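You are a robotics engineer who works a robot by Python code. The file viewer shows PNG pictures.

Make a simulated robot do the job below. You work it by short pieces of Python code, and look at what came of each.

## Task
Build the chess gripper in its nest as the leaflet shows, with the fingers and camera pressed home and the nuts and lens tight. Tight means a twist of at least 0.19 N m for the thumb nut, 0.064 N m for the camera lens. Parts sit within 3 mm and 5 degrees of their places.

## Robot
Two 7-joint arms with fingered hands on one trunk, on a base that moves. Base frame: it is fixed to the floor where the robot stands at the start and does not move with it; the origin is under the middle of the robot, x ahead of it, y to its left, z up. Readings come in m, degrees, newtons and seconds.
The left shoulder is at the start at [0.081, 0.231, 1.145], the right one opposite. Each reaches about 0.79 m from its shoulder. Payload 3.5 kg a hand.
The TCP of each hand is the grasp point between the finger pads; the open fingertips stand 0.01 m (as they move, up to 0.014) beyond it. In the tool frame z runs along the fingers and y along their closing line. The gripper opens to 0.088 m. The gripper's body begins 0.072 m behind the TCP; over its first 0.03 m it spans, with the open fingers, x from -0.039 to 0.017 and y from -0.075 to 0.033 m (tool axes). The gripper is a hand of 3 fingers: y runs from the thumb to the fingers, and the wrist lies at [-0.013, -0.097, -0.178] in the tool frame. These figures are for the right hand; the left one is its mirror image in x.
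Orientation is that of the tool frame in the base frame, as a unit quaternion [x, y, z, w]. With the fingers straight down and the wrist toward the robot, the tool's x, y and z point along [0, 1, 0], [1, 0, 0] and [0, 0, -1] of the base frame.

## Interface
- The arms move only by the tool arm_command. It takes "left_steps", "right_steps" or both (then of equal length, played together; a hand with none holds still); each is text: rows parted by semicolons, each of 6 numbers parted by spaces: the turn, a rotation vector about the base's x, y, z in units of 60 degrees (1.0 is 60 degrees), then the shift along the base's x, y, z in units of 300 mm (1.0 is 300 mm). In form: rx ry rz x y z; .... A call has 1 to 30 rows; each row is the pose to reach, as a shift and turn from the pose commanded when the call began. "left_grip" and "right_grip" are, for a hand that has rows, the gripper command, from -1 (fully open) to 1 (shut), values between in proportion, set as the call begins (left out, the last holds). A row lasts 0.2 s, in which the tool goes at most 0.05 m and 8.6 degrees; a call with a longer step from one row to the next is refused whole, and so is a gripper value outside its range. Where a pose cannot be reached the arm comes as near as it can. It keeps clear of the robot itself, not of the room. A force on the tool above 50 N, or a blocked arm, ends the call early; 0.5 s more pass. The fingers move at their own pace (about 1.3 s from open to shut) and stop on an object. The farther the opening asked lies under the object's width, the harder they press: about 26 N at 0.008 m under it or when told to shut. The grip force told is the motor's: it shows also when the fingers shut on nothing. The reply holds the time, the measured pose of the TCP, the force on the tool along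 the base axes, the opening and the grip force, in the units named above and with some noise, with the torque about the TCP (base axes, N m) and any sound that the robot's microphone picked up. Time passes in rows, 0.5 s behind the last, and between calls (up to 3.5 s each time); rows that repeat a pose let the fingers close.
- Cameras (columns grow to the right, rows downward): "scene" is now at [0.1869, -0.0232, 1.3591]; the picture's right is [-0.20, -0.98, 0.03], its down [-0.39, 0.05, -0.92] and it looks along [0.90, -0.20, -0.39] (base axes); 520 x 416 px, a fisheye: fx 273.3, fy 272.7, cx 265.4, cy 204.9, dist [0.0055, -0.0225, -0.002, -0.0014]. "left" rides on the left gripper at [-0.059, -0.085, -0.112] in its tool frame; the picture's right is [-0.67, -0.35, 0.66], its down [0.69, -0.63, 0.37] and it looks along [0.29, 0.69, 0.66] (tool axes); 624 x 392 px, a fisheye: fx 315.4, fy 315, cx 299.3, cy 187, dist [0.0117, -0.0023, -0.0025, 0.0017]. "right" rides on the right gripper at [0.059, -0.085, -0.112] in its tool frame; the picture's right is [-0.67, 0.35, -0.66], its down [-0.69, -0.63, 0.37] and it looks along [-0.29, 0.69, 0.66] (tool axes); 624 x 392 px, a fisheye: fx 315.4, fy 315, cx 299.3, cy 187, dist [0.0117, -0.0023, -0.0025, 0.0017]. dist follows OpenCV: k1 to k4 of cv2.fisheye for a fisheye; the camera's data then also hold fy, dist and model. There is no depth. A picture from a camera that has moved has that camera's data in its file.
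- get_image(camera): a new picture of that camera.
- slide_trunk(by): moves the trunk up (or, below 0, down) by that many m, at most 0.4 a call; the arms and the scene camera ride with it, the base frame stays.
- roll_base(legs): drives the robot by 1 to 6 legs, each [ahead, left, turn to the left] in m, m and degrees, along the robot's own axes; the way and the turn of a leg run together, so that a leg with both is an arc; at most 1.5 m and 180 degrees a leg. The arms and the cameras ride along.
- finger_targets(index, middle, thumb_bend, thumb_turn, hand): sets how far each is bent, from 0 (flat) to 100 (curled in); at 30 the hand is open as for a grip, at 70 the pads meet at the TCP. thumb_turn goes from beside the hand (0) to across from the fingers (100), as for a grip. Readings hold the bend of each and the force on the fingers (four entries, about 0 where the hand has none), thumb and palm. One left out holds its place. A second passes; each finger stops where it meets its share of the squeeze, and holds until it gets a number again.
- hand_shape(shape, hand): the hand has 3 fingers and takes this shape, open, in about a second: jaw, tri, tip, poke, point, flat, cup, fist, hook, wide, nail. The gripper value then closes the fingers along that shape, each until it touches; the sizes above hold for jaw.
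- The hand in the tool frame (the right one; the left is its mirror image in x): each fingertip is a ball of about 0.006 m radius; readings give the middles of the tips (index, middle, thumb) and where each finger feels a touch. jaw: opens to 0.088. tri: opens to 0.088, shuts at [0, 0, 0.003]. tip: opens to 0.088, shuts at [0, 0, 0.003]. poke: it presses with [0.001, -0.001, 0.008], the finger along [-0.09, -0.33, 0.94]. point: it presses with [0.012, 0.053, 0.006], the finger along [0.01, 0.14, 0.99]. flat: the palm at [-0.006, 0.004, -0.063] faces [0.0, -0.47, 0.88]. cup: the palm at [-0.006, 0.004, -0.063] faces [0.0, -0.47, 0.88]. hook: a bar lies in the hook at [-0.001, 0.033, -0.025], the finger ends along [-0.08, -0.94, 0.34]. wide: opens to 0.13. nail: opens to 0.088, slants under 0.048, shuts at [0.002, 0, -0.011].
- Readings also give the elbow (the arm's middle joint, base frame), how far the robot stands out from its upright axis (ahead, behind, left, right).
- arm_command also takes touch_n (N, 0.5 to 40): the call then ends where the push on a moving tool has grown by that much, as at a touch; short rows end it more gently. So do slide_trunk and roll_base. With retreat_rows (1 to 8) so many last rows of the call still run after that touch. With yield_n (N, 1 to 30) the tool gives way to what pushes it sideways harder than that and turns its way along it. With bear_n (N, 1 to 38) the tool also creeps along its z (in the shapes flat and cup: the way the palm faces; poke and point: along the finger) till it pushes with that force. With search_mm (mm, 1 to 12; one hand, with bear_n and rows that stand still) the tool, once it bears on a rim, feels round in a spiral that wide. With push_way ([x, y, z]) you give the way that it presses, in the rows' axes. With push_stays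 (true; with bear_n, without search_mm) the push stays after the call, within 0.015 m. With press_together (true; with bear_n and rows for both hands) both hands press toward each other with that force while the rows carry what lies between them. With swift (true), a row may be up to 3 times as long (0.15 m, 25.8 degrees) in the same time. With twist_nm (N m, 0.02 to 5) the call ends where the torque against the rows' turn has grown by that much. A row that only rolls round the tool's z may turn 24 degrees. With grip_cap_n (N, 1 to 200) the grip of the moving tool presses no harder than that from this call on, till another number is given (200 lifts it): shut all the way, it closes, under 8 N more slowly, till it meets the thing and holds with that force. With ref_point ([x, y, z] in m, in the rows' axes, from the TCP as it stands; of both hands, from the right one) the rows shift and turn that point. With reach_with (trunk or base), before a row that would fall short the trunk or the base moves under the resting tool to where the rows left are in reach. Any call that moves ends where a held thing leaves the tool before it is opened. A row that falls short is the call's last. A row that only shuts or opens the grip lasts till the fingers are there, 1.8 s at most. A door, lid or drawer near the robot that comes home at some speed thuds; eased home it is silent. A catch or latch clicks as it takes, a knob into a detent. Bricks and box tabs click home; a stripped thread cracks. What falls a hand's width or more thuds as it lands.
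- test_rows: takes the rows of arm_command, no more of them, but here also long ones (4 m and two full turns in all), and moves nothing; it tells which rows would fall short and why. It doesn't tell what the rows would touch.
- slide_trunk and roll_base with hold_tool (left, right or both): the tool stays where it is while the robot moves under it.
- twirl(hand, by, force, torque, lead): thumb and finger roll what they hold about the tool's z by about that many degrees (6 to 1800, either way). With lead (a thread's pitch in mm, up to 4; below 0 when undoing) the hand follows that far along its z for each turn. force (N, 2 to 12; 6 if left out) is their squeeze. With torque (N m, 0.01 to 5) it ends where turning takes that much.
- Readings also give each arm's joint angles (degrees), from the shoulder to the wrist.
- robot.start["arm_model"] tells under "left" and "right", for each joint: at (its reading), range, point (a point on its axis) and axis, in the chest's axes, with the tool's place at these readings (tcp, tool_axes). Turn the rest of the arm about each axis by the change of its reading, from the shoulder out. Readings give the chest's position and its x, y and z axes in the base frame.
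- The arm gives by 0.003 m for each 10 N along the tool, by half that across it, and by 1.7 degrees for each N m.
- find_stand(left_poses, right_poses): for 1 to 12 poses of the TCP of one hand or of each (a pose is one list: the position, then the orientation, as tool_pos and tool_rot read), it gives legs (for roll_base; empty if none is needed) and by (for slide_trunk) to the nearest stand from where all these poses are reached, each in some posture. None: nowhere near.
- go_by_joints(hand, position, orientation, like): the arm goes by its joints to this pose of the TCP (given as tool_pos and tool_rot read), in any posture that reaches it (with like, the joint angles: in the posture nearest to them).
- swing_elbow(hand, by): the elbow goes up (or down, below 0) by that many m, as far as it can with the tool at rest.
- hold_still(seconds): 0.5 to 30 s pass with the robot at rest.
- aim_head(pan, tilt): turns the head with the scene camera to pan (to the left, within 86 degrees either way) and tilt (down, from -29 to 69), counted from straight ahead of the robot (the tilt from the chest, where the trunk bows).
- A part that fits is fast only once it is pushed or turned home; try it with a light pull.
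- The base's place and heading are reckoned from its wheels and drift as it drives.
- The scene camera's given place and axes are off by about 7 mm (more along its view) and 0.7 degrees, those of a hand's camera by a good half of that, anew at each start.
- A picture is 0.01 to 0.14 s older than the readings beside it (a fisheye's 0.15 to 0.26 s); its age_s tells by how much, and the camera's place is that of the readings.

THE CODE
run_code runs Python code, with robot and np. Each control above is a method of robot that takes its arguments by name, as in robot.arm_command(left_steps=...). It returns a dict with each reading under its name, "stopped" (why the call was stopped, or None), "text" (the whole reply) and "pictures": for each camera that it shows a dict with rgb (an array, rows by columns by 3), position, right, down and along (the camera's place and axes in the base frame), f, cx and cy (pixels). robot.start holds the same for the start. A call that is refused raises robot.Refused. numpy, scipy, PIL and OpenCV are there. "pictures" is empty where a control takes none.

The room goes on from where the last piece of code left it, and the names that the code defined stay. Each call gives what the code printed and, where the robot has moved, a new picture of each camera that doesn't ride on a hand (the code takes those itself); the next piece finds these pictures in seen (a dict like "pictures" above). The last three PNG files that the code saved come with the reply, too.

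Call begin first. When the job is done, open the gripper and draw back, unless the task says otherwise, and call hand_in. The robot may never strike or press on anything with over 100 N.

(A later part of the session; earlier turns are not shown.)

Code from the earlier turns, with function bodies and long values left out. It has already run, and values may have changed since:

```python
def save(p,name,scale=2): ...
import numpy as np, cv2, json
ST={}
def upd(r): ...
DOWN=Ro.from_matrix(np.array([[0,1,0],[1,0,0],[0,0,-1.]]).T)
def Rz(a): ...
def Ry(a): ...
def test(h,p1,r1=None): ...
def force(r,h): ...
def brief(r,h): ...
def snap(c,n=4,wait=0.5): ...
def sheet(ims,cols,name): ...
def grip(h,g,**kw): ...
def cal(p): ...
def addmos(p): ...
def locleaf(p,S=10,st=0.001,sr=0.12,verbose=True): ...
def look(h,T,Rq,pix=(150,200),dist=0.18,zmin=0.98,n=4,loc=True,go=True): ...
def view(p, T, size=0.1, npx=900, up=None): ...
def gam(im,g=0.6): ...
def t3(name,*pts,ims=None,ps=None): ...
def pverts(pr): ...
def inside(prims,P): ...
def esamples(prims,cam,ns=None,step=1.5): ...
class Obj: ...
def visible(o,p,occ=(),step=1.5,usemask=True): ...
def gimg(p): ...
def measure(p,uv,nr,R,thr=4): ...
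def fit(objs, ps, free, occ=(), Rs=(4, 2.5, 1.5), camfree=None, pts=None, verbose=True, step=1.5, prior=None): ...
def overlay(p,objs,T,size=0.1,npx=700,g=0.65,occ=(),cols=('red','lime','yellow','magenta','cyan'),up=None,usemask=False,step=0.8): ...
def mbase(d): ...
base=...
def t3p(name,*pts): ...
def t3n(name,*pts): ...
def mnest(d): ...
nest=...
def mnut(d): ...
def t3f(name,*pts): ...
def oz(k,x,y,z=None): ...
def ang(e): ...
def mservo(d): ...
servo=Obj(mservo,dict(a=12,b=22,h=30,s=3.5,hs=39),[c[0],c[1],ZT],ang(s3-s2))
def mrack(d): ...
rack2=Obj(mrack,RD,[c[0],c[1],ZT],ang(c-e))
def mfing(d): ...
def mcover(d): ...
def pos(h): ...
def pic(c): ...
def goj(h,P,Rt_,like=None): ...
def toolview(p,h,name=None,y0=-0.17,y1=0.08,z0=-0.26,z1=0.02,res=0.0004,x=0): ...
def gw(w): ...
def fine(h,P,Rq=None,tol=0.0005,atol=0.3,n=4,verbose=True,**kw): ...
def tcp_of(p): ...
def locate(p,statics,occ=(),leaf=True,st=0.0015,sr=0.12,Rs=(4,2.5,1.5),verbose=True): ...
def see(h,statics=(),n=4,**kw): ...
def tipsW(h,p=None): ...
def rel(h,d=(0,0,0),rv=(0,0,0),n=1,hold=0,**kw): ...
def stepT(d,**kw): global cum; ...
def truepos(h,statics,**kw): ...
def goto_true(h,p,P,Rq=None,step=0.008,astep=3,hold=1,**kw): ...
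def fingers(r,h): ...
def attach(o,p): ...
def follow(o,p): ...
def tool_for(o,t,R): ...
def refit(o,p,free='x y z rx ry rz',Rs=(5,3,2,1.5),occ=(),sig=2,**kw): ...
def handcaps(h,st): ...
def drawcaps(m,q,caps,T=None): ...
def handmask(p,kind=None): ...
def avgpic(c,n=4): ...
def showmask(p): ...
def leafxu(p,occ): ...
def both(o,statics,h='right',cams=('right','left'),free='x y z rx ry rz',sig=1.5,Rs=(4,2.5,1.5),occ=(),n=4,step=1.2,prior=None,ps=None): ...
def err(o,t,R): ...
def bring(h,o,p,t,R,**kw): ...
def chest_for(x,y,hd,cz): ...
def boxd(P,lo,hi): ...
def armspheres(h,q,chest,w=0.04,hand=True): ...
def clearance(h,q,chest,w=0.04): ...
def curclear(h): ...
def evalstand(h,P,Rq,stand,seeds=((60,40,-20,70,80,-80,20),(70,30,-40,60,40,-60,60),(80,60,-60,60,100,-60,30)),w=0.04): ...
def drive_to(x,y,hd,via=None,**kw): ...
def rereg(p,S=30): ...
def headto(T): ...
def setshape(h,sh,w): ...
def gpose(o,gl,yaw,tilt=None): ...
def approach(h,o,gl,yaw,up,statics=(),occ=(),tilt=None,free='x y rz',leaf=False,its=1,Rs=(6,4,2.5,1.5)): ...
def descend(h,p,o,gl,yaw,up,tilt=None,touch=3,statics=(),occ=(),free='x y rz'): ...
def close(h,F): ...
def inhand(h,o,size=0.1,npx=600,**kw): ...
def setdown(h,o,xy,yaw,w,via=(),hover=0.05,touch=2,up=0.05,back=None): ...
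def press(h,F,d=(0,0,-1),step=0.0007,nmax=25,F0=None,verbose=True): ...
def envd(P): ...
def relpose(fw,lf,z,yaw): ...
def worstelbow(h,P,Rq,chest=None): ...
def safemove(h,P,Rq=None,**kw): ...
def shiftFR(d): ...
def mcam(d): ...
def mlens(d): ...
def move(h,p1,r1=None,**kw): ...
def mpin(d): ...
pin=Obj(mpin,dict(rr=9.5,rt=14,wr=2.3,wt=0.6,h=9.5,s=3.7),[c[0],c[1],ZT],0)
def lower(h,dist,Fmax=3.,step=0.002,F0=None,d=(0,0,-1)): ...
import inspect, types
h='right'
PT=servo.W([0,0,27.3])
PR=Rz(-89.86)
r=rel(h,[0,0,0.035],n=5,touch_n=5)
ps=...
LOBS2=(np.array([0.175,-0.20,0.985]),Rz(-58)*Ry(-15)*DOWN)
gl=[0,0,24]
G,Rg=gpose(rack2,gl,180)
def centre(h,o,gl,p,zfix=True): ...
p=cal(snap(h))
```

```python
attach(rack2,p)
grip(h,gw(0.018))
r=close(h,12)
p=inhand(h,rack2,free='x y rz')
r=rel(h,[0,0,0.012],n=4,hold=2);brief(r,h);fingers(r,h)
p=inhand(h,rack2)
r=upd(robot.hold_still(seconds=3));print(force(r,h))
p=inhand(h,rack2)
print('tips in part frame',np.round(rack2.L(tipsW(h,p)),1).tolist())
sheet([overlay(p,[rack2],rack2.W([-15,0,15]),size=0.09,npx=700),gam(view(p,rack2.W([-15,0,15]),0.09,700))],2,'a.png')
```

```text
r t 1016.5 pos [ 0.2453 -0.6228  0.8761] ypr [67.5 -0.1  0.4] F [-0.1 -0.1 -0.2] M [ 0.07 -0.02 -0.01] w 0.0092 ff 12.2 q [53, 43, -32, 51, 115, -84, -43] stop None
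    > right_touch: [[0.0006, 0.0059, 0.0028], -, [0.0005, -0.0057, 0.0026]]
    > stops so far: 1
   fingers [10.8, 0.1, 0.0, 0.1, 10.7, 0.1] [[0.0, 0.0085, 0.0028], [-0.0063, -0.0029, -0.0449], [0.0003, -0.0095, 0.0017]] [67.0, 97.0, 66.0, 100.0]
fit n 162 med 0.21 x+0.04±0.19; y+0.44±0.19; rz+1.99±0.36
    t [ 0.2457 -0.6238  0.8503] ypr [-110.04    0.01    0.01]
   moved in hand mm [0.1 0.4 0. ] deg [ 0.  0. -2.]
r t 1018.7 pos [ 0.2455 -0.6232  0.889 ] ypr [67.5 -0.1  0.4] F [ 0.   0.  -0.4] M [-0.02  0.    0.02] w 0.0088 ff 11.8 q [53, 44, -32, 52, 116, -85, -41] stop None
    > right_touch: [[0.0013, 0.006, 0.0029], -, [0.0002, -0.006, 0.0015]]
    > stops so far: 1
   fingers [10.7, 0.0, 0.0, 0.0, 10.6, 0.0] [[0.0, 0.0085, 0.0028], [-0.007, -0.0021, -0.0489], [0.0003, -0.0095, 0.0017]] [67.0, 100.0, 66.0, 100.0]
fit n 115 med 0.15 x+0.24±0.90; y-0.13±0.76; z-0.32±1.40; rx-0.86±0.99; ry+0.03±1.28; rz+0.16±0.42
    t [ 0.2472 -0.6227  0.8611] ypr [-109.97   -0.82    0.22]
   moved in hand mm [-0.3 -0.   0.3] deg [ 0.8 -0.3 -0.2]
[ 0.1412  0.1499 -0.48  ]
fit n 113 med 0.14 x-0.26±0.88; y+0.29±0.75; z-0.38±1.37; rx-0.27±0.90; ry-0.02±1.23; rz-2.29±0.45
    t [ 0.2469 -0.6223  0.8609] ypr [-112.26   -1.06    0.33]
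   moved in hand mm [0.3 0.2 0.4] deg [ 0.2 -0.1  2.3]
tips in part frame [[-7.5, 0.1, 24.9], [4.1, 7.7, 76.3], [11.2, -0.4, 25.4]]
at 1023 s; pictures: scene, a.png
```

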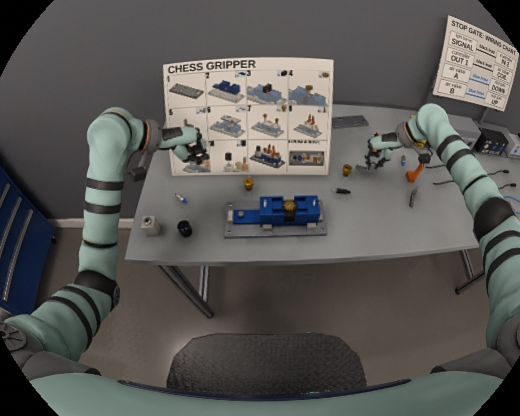

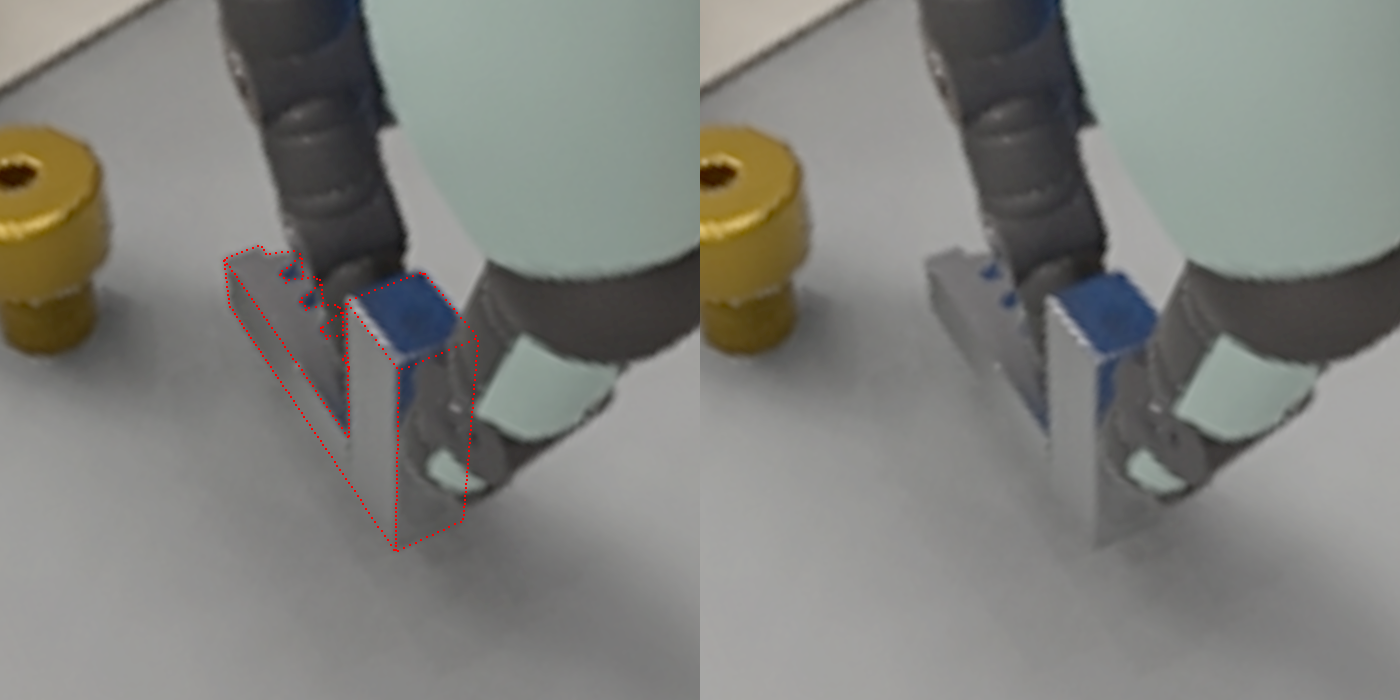

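```python
R2T=base.W([24.1,-15.2,-10.2]);R2R=base.R
t,R=tool_for(rack2,R2T,R2R);print(t,R.as_euler('ZYX',degrees=True))
r=move(h,[0.235,-0.61,0.985],None,step=0.015,quiet=True)
r=move(h,[t[0],t[1],0.985],R,step=0.02,astep=4);fingers(r,h)
r=move(h,t+[0,0,0.022],R,step=0.008,touch_n=4)
ps=both(rack2,[nest,base,servo,pin],step=0.6,Rs=(4,3,2,1.5));err(rack2,R2T,R2R)
sheet([overlay(p,[rack2,pin,base],rack2.W([-15,0,5]),size=0.09,npx=700,step=0.6) for p in ps]+[gam(view(p,rack2.W([-15,0,5]),0.09,700)) for p in ps],2,'a.png')
```

```text
[ 0.0935 -0.4131  0.9265] [179.9631  -0.7155 178.9431]
r t 1028.1 pos [ 0.0937 -0.4119  0.9825] ypr [90.2 -1.4  0.6] F [ 0.4 -0.2 -0.4] M [-0.   -0.02 -0.02] w 0.0083 ff 12.0 q [55, 45, -42, 104, 115, -87, -7] stop None
    > right_touch: [[0.0009, 0.0061, 0.003], -, [-0.0001, -0.0056, 0.0018]]
    > stops so far: 1
   err mm [ 0.2  1.1 -2.5] deg 0.41
   fingers [10.6, 0.1, 0.0, 0.0, 10.6, 0.0] [[0.0, 0.0085, 0.0028], [-0.007, -0.0021, -0.0489], [-0.0003, -0.0096, 0.0017]] [67.0, 100.0, 66.0, 100.0]
r t 1029.9 pos [ 0.0921 -0.4129  0.9492] ypr [90.2 -0.9  0.8] F [-0.   0.3 -0.6] M [-0.02 -0.03  0.01] w 0.0083 ff 11.8 q [51, 44, -43, 102, 111, -85, -10] stop None
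    > right_touch: [[0.0009, 0.0056, 0.0029], -, [0.0003, -0.0061, 0.0016]]
    > stops so far: 1
   err mm [-1.4  0.2  0.7] deg 0.33
loc right leaf 7 dP [ 0.9  0.4 -0.5] dR [ 0.09 -0.08 -0.09]
loc left leaf 116 dP [-0.3 -1.9 -0.3] dR [ 0.04 -0.04  0.  ]
fit n 9420 med 0.38 x-0.75±0.12; y-1.86±0.22; z+2.01±0.33; rx+0.06±0.48; ry+0.43±0.49; rz+1.27±0.18
    t [ 0.093  -0.4133  0.9234] ypr [-88.37  -0.17  -0.48]
    cam [[0.0, -0.2, -0.2], [0.1, 0.0, 0.0]]
to target mm [  0.4   1.2 -24.4] deg [ 0.17 -0.48 -1.49]
at 1030 s; pictures: scene, a.png
```

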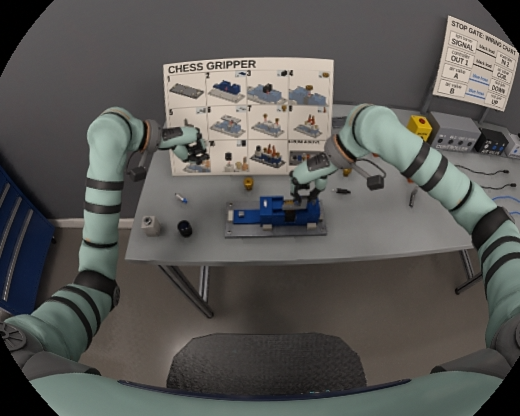

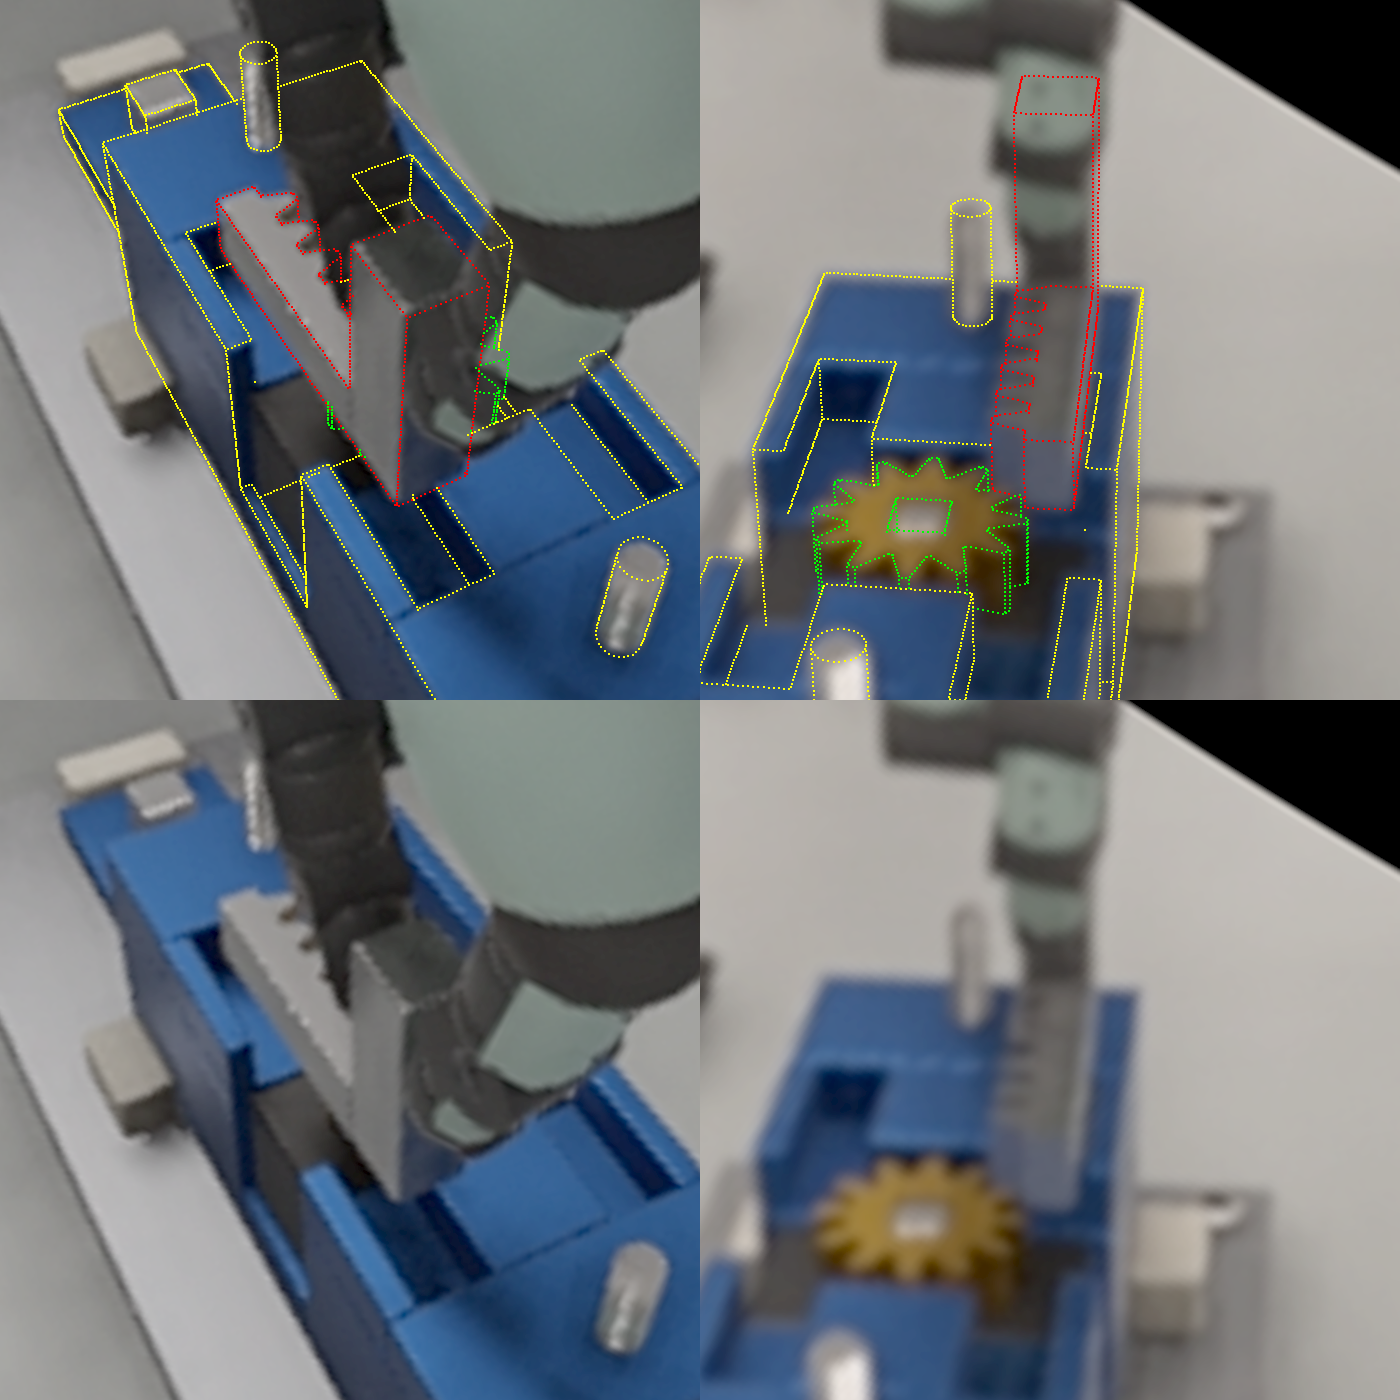

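```python
ST4=[nest,base,servo,pin]
for i in range(3):
    bring(h,rack2,ps[0],R2T+[0,0,0.0125],R2R,astep=1,step=0.004,touch_n=4)
    ps=both(rack2,ST4,step=0.6,Rs=(3,2,1.5));err(rack2,R2T,R2R)
    if np.linalg.norm((rack2.t-R2T)[:2])<0.0004: break
sheet([overlay(p,[rack2,pin,base],rack2.W([-15,0,5]),size=0.08,npx=700,step=0.6) for p in ps],2,'a.png')
```

```text
loc right leaf 5 dP [ 0.1  1.5 -0.1] dR [ 0.04 -0.15 -0.11]
loc left leaf 116 dP [-0.2 -1.9 -0.3] dR [ 0.04 -0.06  0.01]
fit n 9140 med 0.41 x-0.04±0.15; y-0.05±0.20; z+0.29±0.34; rx-0.30±0.51; ry-0.27±0.51; rz+0.04±0.24
    t [ 0.094  -0.4127  0.9115] ypr [-90.11  -0.5    0.3 ]
    cam [[-0.1, -0.1, -0.2], [0.1, 0.0, -0.0]]
to target mm [ -0.6   0.6 -12.6] deg [0.5  0.3  0.25]
loc right leaf 5 dP [ 0.3  1.  -0.4] dR [ 0.07 -0.16 -0.12]
loc left leaf 116 dP [-0.3 -2.  -0.3] dR [ 0.04 -0.06  0.01]
fit n 9094 med 0.39 x-0.02±0.14; y-0.12±0.20; z-0.01±0.33; rx-0.02±0.51; ry-0.15±0.51; rz+0.01±0.23
    t [ 0.0941 -0.4117  0.9113] ypr [-90.09  -0.07   0.35]
    cam [[-0.1, -0.1, -0.2], [0.0, -0.0, -0.0]]
to target mm [ -0.7  -0.3 -12.3] deg [0.07 0.35 0.23]
loc right leaf 5 dP [ 1.5  1.1 -1.4] dR [-0.04 -0.14 -0.09]
loc left leaf 116 dP [-0.2 -1.9 -0.3] dR [ 0.04 -0.05  0.  ]
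fit n 8920 med 0.4 x-0.12±0.18; y-0.69±0.30; z-1.50±0.44; rx+0.27±0.67; ry+1.29±0.69; rz+3.17±0.33
    t [ 0.0929 -0.4126  0.9098] ypr [-86.42   0.31  -1.54]
    cam [[-0.0, 0.0, -0.1], [0.1, 0.0, -0.0]]
to target mm [  0.5   0.6 -10.9] deg [-0.26 -1.55 -3.45]
at 1034 s; pictures: scene, a.png
```

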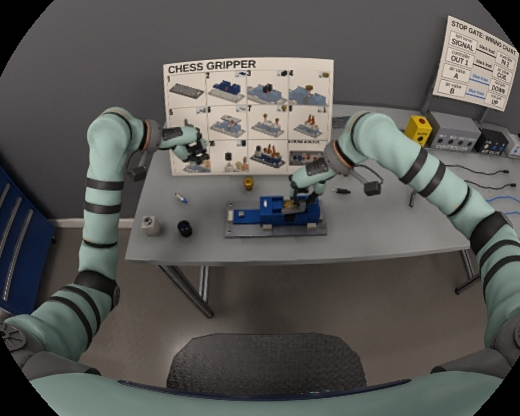

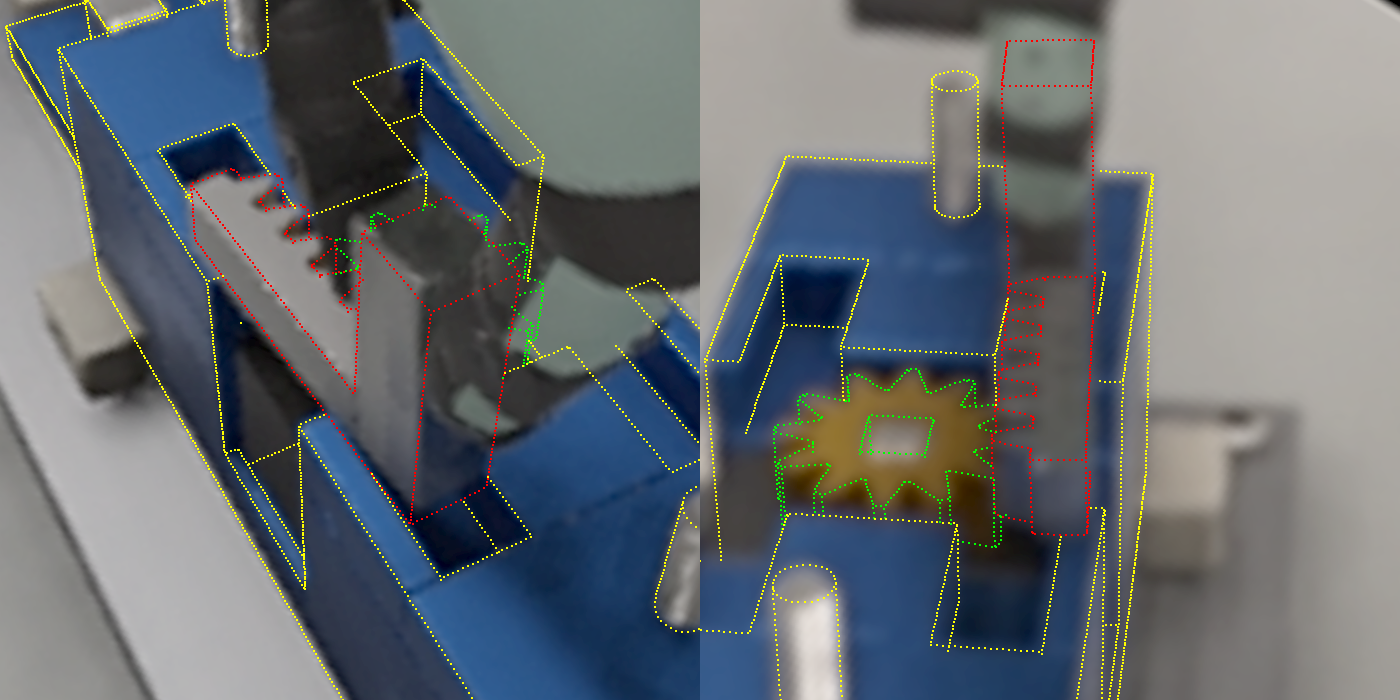

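```python
r=upd(robot.hold_still(seconds=0.5));brief(r,h);fingers(r,h)
rack2.t=rack2.t+[0,0,0.002]
ps=both(rack2,ST4,step=0.6,Rs=(6,4,3,2,1.5),ps=ps,sig=3);err(rack2,R2T,R2R)
ims=[overlay(p,[rack2],rack2.W([-15,0,12]),size=0.07,npx=700,step=0.6) for p in ps]
ps=both(rack2,ST4,step=0.6,Rs=(6,4,3,2,1.5),sig=3);err(rack2,R2T,R2R)
sheet(ims+[overlay(p,[rack2],rack2.W([-15,0,12]),size=0.07,npx=700,step=0.6) for p in ps],2,'a.png')
```

```text
r t 1035.0 pos [ 0.0939 -0.4116  0.9365] ypr [89.  -1.3  1.1] F [ 0.   0.  -0.2] M [ 0.    0.   -0.04] w 0.0073 ff 12.2 q [50, 43, -43, 102, 109, -83, -11] stop None
    > right_touch: [[0.0009, 0.0058, 0.0027], -, [-0.0001, -0.0056, 0.002]]
    > stops so far: 1
   fingers [11.1, 0.0, 0.0, 0.0, 11.1, 0.0] [[0.0016, 0.0105, 0.0034], [-0.007, -0.0021, -0.0489], [-0.0008, -0.0098, 0.0022]] [66.0, 100.0, 66.0, 100.0]
fit n 8995 med 0.4 x+0.32±0.19; y+0.47±0.25; z-1.98±0.44; rx-0.62±0.60; ry+0.10±0.62; rz+1.55±0.25
    t [ 0.0932 -0.4122  0.9098] ypr [-84.87  -0.3   -1.68]
    cam [[0.0, -0.0, 0.0], [0.0, 0.0, 0.0]]
to target mm [  0.2   0.1 -10.9] deg [ 0.37 -1.66 -4.99]
loc right leaf 5 dP [ 1.5  1.1 -1.5] dR [-0.04 -0.14 -0.08]
loc left leaf 116 dP [-0.3 -2.  -0.3] dR [ 0.04 -0.06  0.01]
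fit n 8967 med 0.39 x-0.57±0.19; y-0.08±0.26; z+0.38±0.46; rx-0.58±0.65; ry+0.23±0.71; rz-0.78±0.24
    t [ 0.0926 -0.4123  0.9103] ypr [-85.63  -0.85  -1.98]
    cam [[-0.0, 0.1, -0.1], [0.0, -0.0, -0.0]]
to target mm [  0.8   0.3 -11.4] deg [ 0.93 -1.95 -4.21]
at 1035 s; pictures: scene, a.png
```

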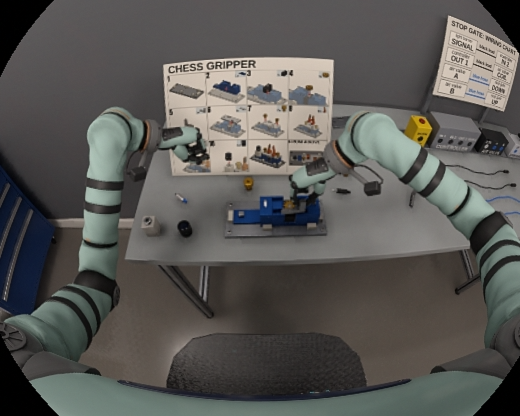

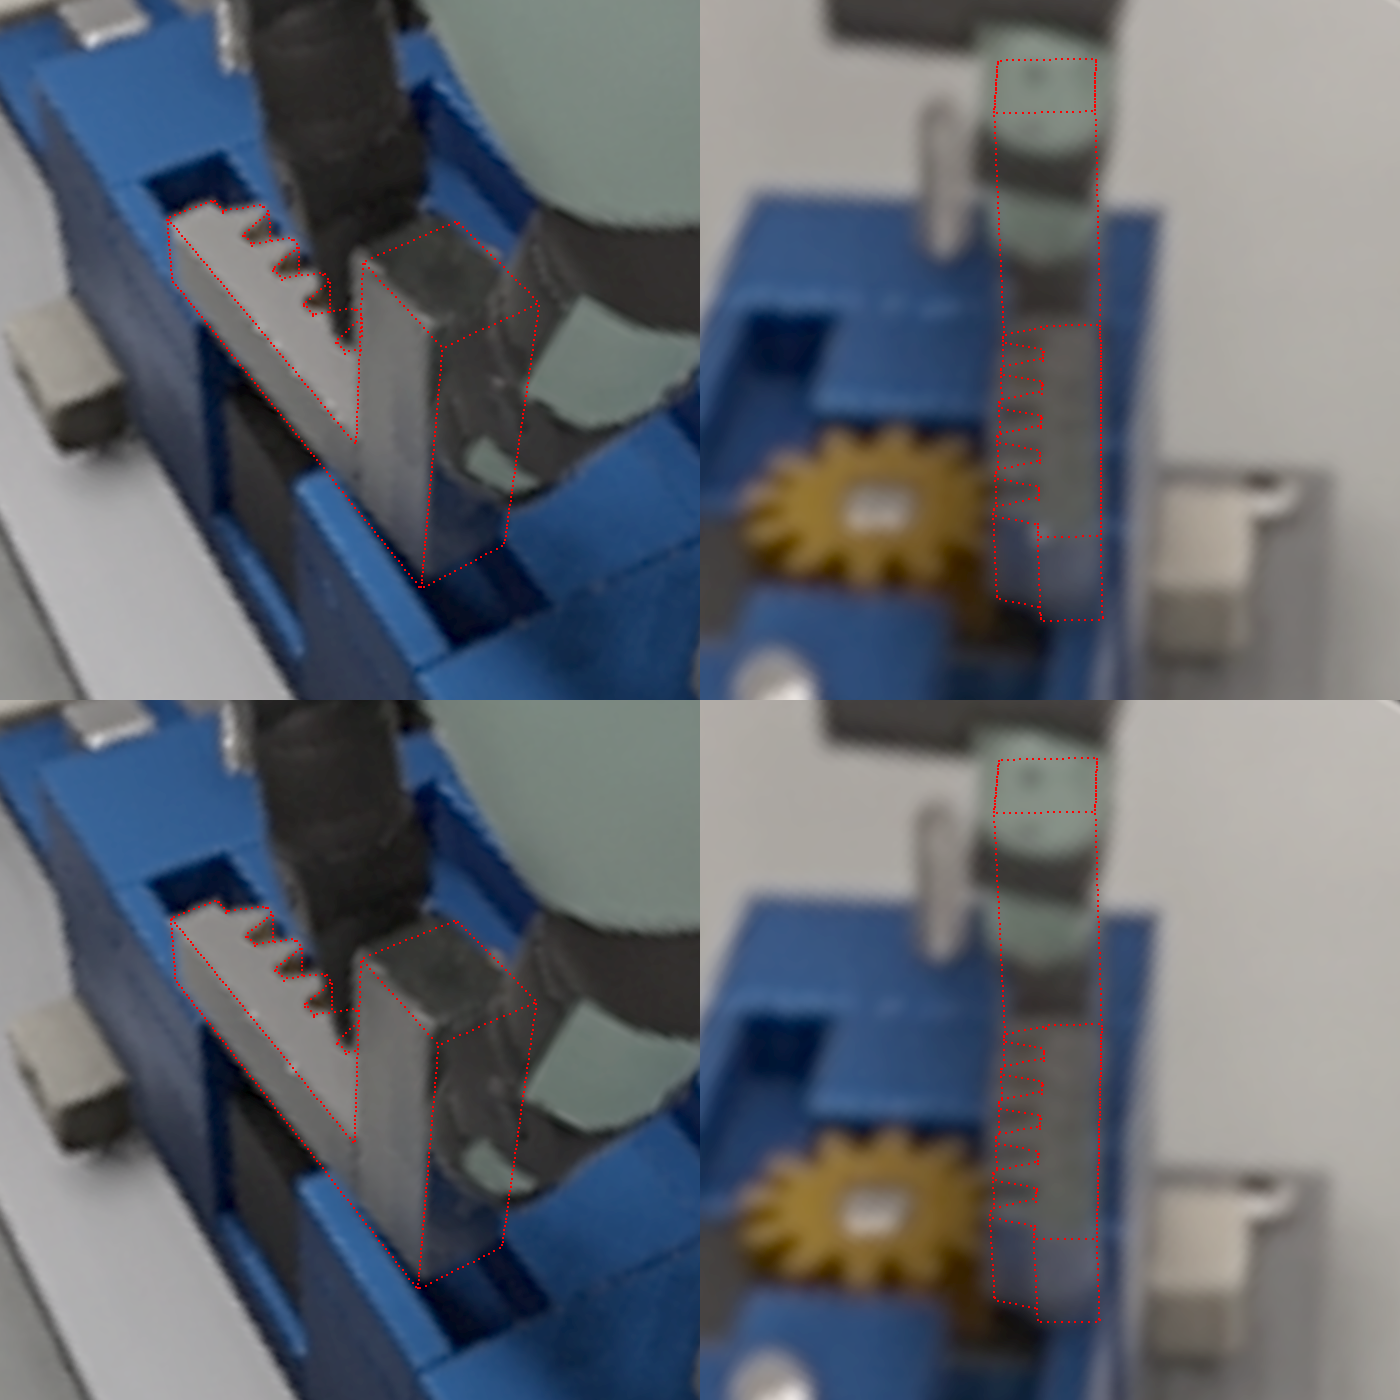

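```python
sheet([overlay(p,[rack2],rack2.W([-15,0,12]),size=0.07,npx=700,step=0.6,usemask=True) for p in ps],2,'a.png')
```

```text
at 1035 s; pictures: a.png
```

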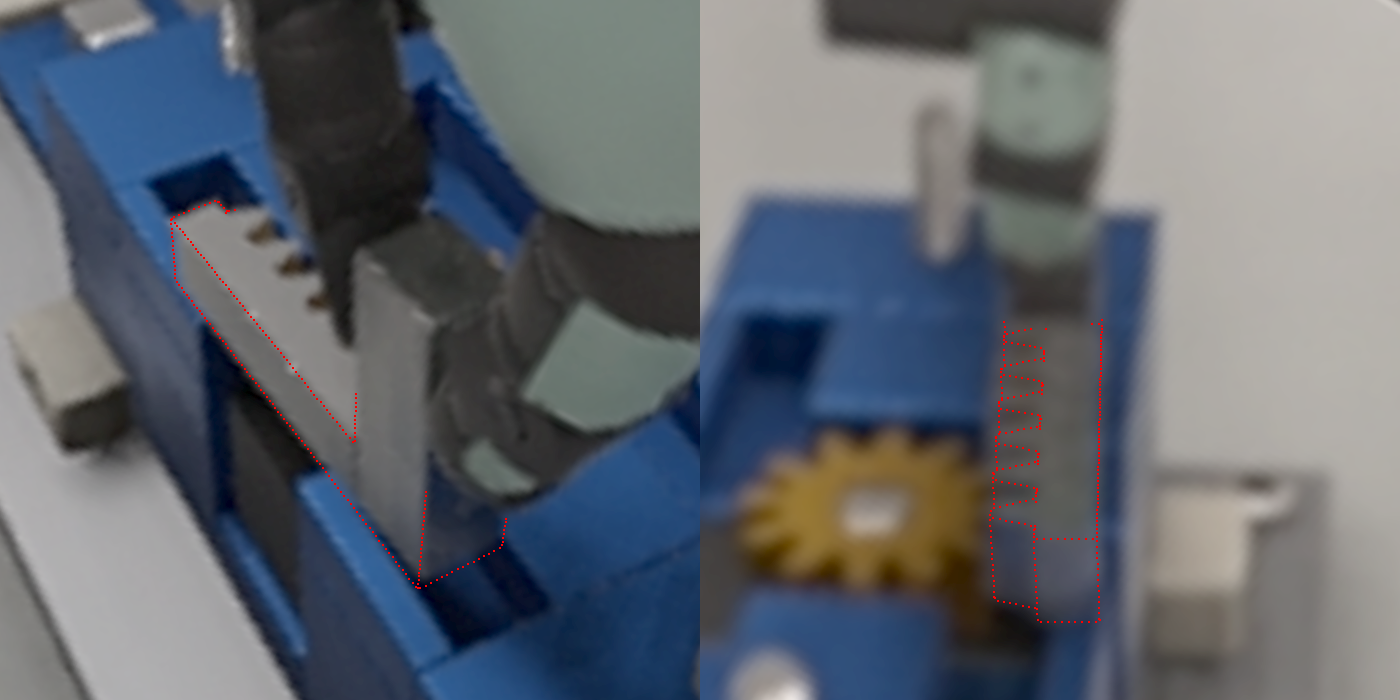

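```python
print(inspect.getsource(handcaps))
_vis0=visible
def segdist(Q,a,b):
    ab=b-a;t=np.clip(((Q-a)@ab)/(ab@ab+1e-12),0,1);return np.linalg.norm(Q-a-t[...,None]*ab,axis=-1)
def visible(o,p,occ=(),step=1.5,usemask=True):
    hh=getattr(o,'held',None)
    if not usemask or not hh or p['cam']!=hh: return _vis0(o,p,occ,step,usemask)
    I,N=_vis0(o,p,occ,step,False)
    P=o.W(esamples(o.prims(),o.L(p['position']),N)[0][I]);t,R=tcp_of(p)
    Pl=R.inv().apply(P-t);cl=R.inv().apply(p['position']-t);d=cl-Pl;d/=np.linalg.norm(d,axis=1)[:,None]
    s=np.arange(0.003,0.09,0.002);Q=Pl[:,None]+d[:,None]*s[None,:,None];hid=np.zeros(len(I),bool)
    for a,b,r in handcaps(hh,p.get('st',ST)): hid|=(segdist(Q,np.array(a),np.array(b))<r-SHR).any(1)
    return I[~hid],N
SHR=0.001
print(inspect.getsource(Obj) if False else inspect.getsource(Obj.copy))
```

```text
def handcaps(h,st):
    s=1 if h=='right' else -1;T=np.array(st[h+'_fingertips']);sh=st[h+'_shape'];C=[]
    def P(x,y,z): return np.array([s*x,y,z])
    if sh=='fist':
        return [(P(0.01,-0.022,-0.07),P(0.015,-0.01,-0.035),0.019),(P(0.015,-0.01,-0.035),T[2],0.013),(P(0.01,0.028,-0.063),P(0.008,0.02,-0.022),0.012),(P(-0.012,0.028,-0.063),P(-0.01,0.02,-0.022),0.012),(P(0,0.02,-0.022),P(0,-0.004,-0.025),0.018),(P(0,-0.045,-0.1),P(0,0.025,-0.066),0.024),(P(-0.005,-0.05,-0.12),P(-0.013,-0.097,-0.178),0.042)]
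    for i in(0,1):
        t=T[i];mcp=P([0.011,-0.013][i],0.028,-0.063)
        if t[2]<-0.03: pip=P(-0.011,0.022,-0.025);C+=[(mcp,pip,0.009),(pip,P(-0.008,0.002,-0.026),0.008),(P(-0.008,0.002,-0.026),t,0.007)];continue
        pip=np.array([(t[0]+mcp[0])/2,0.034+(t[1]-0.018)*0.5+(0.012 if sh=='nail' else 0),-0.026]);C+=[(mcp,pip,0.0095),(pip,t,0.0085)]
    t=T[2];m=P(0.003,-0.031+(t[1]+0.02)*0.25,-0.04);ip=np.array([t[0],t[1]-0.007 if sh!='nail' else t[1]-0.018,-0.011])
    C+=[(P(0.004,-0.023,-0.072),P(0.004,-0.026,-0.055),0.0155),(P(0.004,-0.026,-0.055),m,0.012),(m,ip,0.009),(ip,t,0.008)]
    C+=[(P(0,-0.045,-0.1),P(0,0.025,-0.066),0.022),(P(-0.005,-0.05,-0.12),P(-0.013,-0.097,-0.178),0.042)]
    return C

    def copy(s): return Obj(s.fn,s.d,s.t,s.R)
at 1035 s; pictures: none, as the robot has not moved
```

```python
HELD=[]
def visible(o,p,occ=(),step=1.5,usemask=True):
    hh=p['cam']
    if not usemask or hh=='scene' or not any(h_==hh and o.fn is o_.fn and np.linalg.norm(o.t-o_.t)<0.012 for h_,o_ in HELD): return _vis0(o,p,occ,step,usemask)
    I,N=_vis0(o,p,occ,step,False)
    P=o.W(esamples(o.prims(),o.L(p['position']),N)[0][I]);t,R=tcp_of(p)
    Pl=R.inv().apply(P-t);cl=R.inv().apply(p['position']-t);d=cl-Pl;d/=np.linalg.norm(d,axis=1)[:,None]
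    s=np.arange(0.004,0.09,0.002);Q=Pl[:,None]+d[:,None]*s[None,:,None];hid=np.zeros(len(I),bool)
    for a,b,r in handcaps(hh,p.get('st',ST)): hid|=(segdist(Q,np.array(a),np.array(b))<r-SHR).any(1)
    return I[~hid],N
HELD[:]=[('right',rack2)]
ps=both(rack2,ST4,step=0.6,Rs=(5,4,3,2,1.5),ps=ps,sig=3);err(rack2,R2T,R2R)
sheet([overlay(p,[rack2],rack2.W([-15,0,12]),size=0.07,npx=700,step=0.6,usemask=True) for p in ps],2,'a.png')
```

```text
fit n 9089 med 0.39 x-0.17±0.15; y-0.23±0.21; z+1.48±0.25; rx-2.19±0.26; ry+0.10±0.28; rz-0.06±0.23
    t [ 0.0924 -0.4125  0.9118] ypr [-85.68  -3.03  -2.24]
    cam [[0.0, 0.0, 0.0], [0.0, 0.0, 0.0]]
to target mm [  1.    0.5 -12.8] deg [ 3.11 -2.12 -4.12]
at 1035 s; pictures: a.png
```

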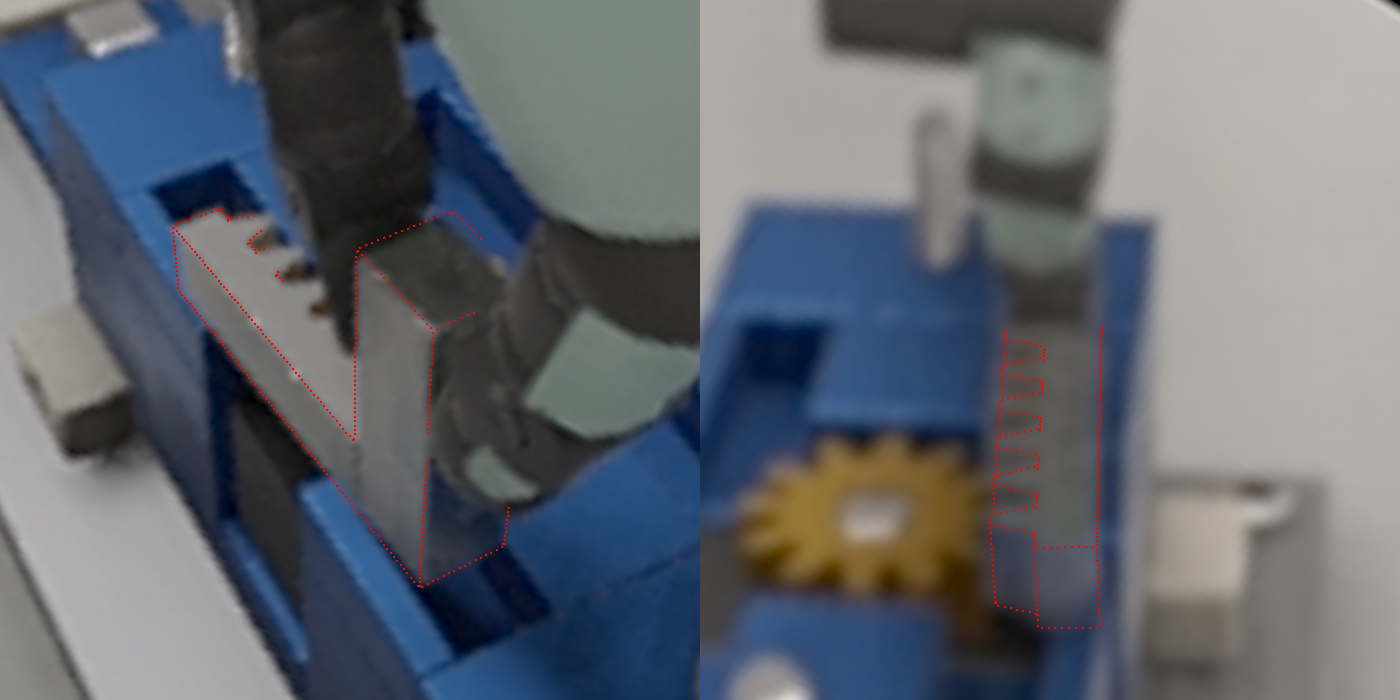

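```python
rel(h,[0,0,0.002],n=1,hold=1)
ps=both(rack2,ST4,step=0.6,Rs=(4,3,2,1.5),sig=3);err(rack2,R2T,R2R)
for i in range(2):
    r=bring(h,rack2,ps[0],R2T+[0,0,0.014],R2R,astep=1,step=0.004,touch_n=4)
    ps=both(rack2,ST4,step=0.6,Rs=(4,3,2,1.5),sig=3);err(rack2,R2T,R2R);fingers(r,h)
sheet([overlay(p,[rack2,base],rack2.W([-15,0,12]),size=0.07,npx=700,step=0.6,usemask=True) for p in ps],2,'a.png')
```

```text
loc right leaf 5 dP [-0.1  0.7 -0.5] dR [ 0.03 -0.04 -0.12]
loc left leaf 116 dP [-0.3 -2.  -0.3] dR [ 0.04 -0.06  0.01]
fit n 9112 med 0.41 x-0.47±0.12; y+0.13±0.19; z-0.90±0.23; rx-0.23±0.31; ry-0.97±0.29; rz-4.99±0.20
    t [ 0.0921 -0.4131  0.9132] ypr [-90.74  -3.36  -1.28]
    cam [[-0.0, -0.0, -0.1], [0.0, -0.0, -0.0]]
to target mm [  1.3   1.1 -14.3] deg [ 3.35 -1.3   0.92]
loc right leaf 6 dP [ 0.4 -0.4 -0.5] dR [-0.03 -0.16 -0.08]
loc left leaf 117 dP [-0.2 -1.9 -0.3] dR [ 0.04 -0.06  0.01]
fit n 9166 med 0.4 x-0.14±0.11; y-0.08±0.21; z+0.03±0.24; rx-0.36±0.37; ry+0.21±0.28; rz-0.39±0.18
    t [ 0.094  -0.4122  0.913 ] ypr [-90.24  -0.3   -0.32]
    cam [[-0.0, -0.0, -0.1], [0.0, -0.0, 0.0]]
to target mm [ -0.5   0.2 -14. ] deg [ 0.3  -0.32  0.39]
   fingers [10.7, 0.1, 0.1, 0.0, 10.7, 0.1] [[0.0016, 0.0105, 0.0034], [-0.007, -0.0021, -0.0489], [0.0014, -0.0081, 0.002]] [66.0, 100.0, 67.0, 100.0]
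loc right leaf 7 dP [ 0.7  0.3 -0.2] dR [-0.01 -0.19 -0.09]
loc left leaf 116 dP [-0.2 -2.  -0.3] dR [ 0.03 -0.05  0.01]
fit n 9155 med 0.39 x+0.57±0.11; y-0.11±0.19; z-0.18±0.20; rx-0.27±0.29; ry-0.72±0.25; rz+1.60±0.16
    t [ 0.0941 -0.4121  0.9132] ypr [-88.14  -0.14   0.85]
    cam [[-0.1, 0.0, -0.1], [0.1, -0.0, 0.0]]
to target mm [ -0.7   0.  -14.3] deg [ 0.12  0.85 -1.72]
   fingers [11.1, 0.0, 0.0, 0.1, 11.1, 0.1] [[0.0016, 0.0105, 0.0034], [-0.007, -0.0021, -0.0489], [0.0014, -0.0081, 0.002]] [65.0, 100.0, 67.0, 100.0]
at 1039 s; pictures: scene, a.png
```

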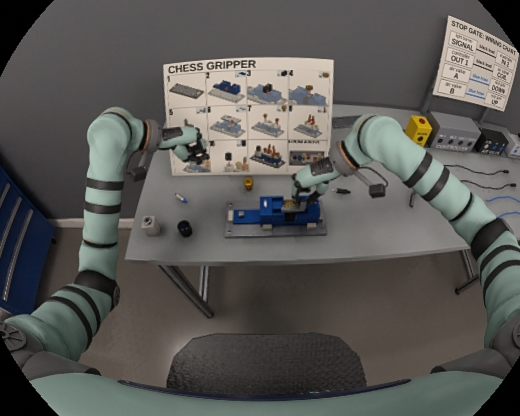

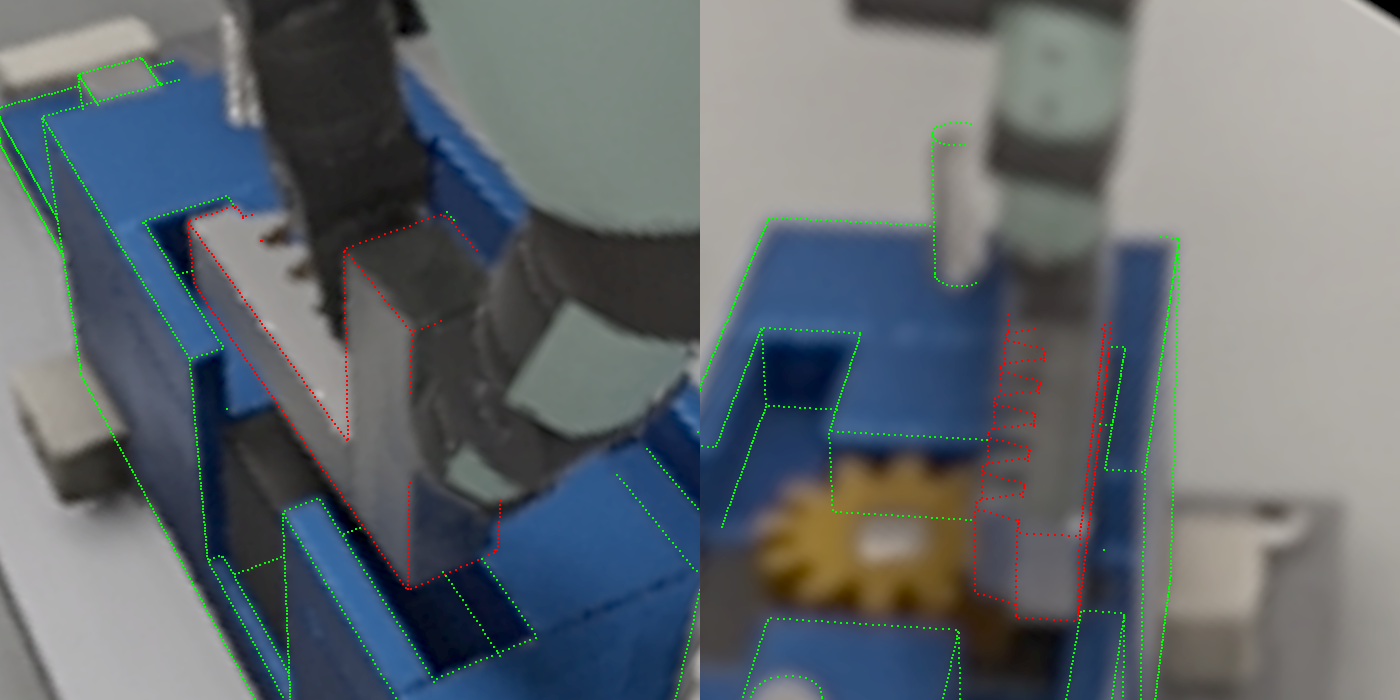

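```python
F0=force(upd(robot.hold_still(seconds=0.8)),h)
ps=both(rack2,ST4,step=0.8,Rs=(4,3,2,1.5),sig=3);err(rack2,R2T,R2R)
r=bring(h,rack2,ps[0],R2T+[0,0,0.0118],R2R,astep=1,step=0.004)
r=lower(h,0.0125,Fmax=2.0,step=0.001,F0=F0);brief(r,h);fingers(r,h)
ps=both(rack2,ST4,step=0.6,Rs=(4,3,2,1.5),sig=3);err(rack2,R2T,R2R)
sheet([overlay(p,[rack2,base],rack2.W([-15,0,12]),size=0.07,npx=700,step=0.6,usemask=True,occ=[pin]) for p in ps],2,'a.png')
```

```text
loc right leaf 7 dP [ 0.5  0.2 -0.1] dR [-0.01 -0.19 -0.09]
loc left leaf 116 dP [-0.3 -2.  -0.3] dR [ 0.03 -0.06  0.01]
fit n 6810 med 0.39 x-0.02±0.12; y-0.01±0.23; z+0.00±0.23; rx-0.04±0.34; ry+0.03±0.28; rz+0.03±0.19
    t [ 0.094  -0.4121  0.9133] ypr [-88.11  -0.19   0.77]
    cam [[-0.1, 0.0, -0.1], [0.0, -0.0, 0.0]]
to target mm [ -0.6   0.1 -14.3] deg [ 0.17  0.78 -1.75]
lower 12.5 mm [[0.1, 0.3, 0.1], [0.8, -0.2, 0.1], [0.2, -0.2, 0.2], [0.4, -0.0, 0.6], [0.8, 0.0, 0.7], [-0.0, -0.8, 0.1], [-0.1, -0.4, 0.2], [0.2, -0.3, 0.0], [0.2, -0.0, 0.2], [0.2, -0.1, -0.3], [0.3, 0.1, -0.1], [-0.2, -0.1, 0.1], [-0.0, -0.1, 1.1]]
r t 1050.8 pos [ 0.0945 -0.4113  0.9244] ypr [88.5 -5.2  0.2] F [-0.2 -0.1  0.6] M [0.01 0.01 0.01] w 0.0067 ff 12.3 q [45, 43, -41, 101, 108, -80, -16] stop None
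    > right_touch: [[0.0012, 0.006, 0.0024], -, [-0.0001, -0.0068, 0.0022]]
    > stops so far: 1
   fingers [11.1, 0.0, 0.0, 0.1, 10.8, 0.0] [[0.0014, 0.0089, 0.0038], [-0.007, -0.0021, -0.0489], [-0.0005, -0.0107, 0.0012]] [66.0, 100.0, 67.0, 100.0]
loc right leaf 2 dP [-0.7  0.7 -0.4] dR [ 0.07 -0.11 -0.08]
loc left leaf 116 dP [-0.3 -2.  -0.3] dR [ 0.04 -0.07  0.01]
fit n 8711 med 0.41 x+0.66±0.18; y-0.12±0.22; z+0.12±0.21; rx+1.56±0.27; ry-0.19±0.42; rz+1.41±0.26
    t [ 0.0942 -0.412   0.8989] ypr [-88.58   1.36  -0.01]
    cam [[-0.1, -0.0, -0.1], [0.0, -0.0, -0.0]]
to target mm [-0.8  0.   0. ] deg [-1.36 -0.03 -1.28]
at 1051 s; pictures: scene, a.png
```

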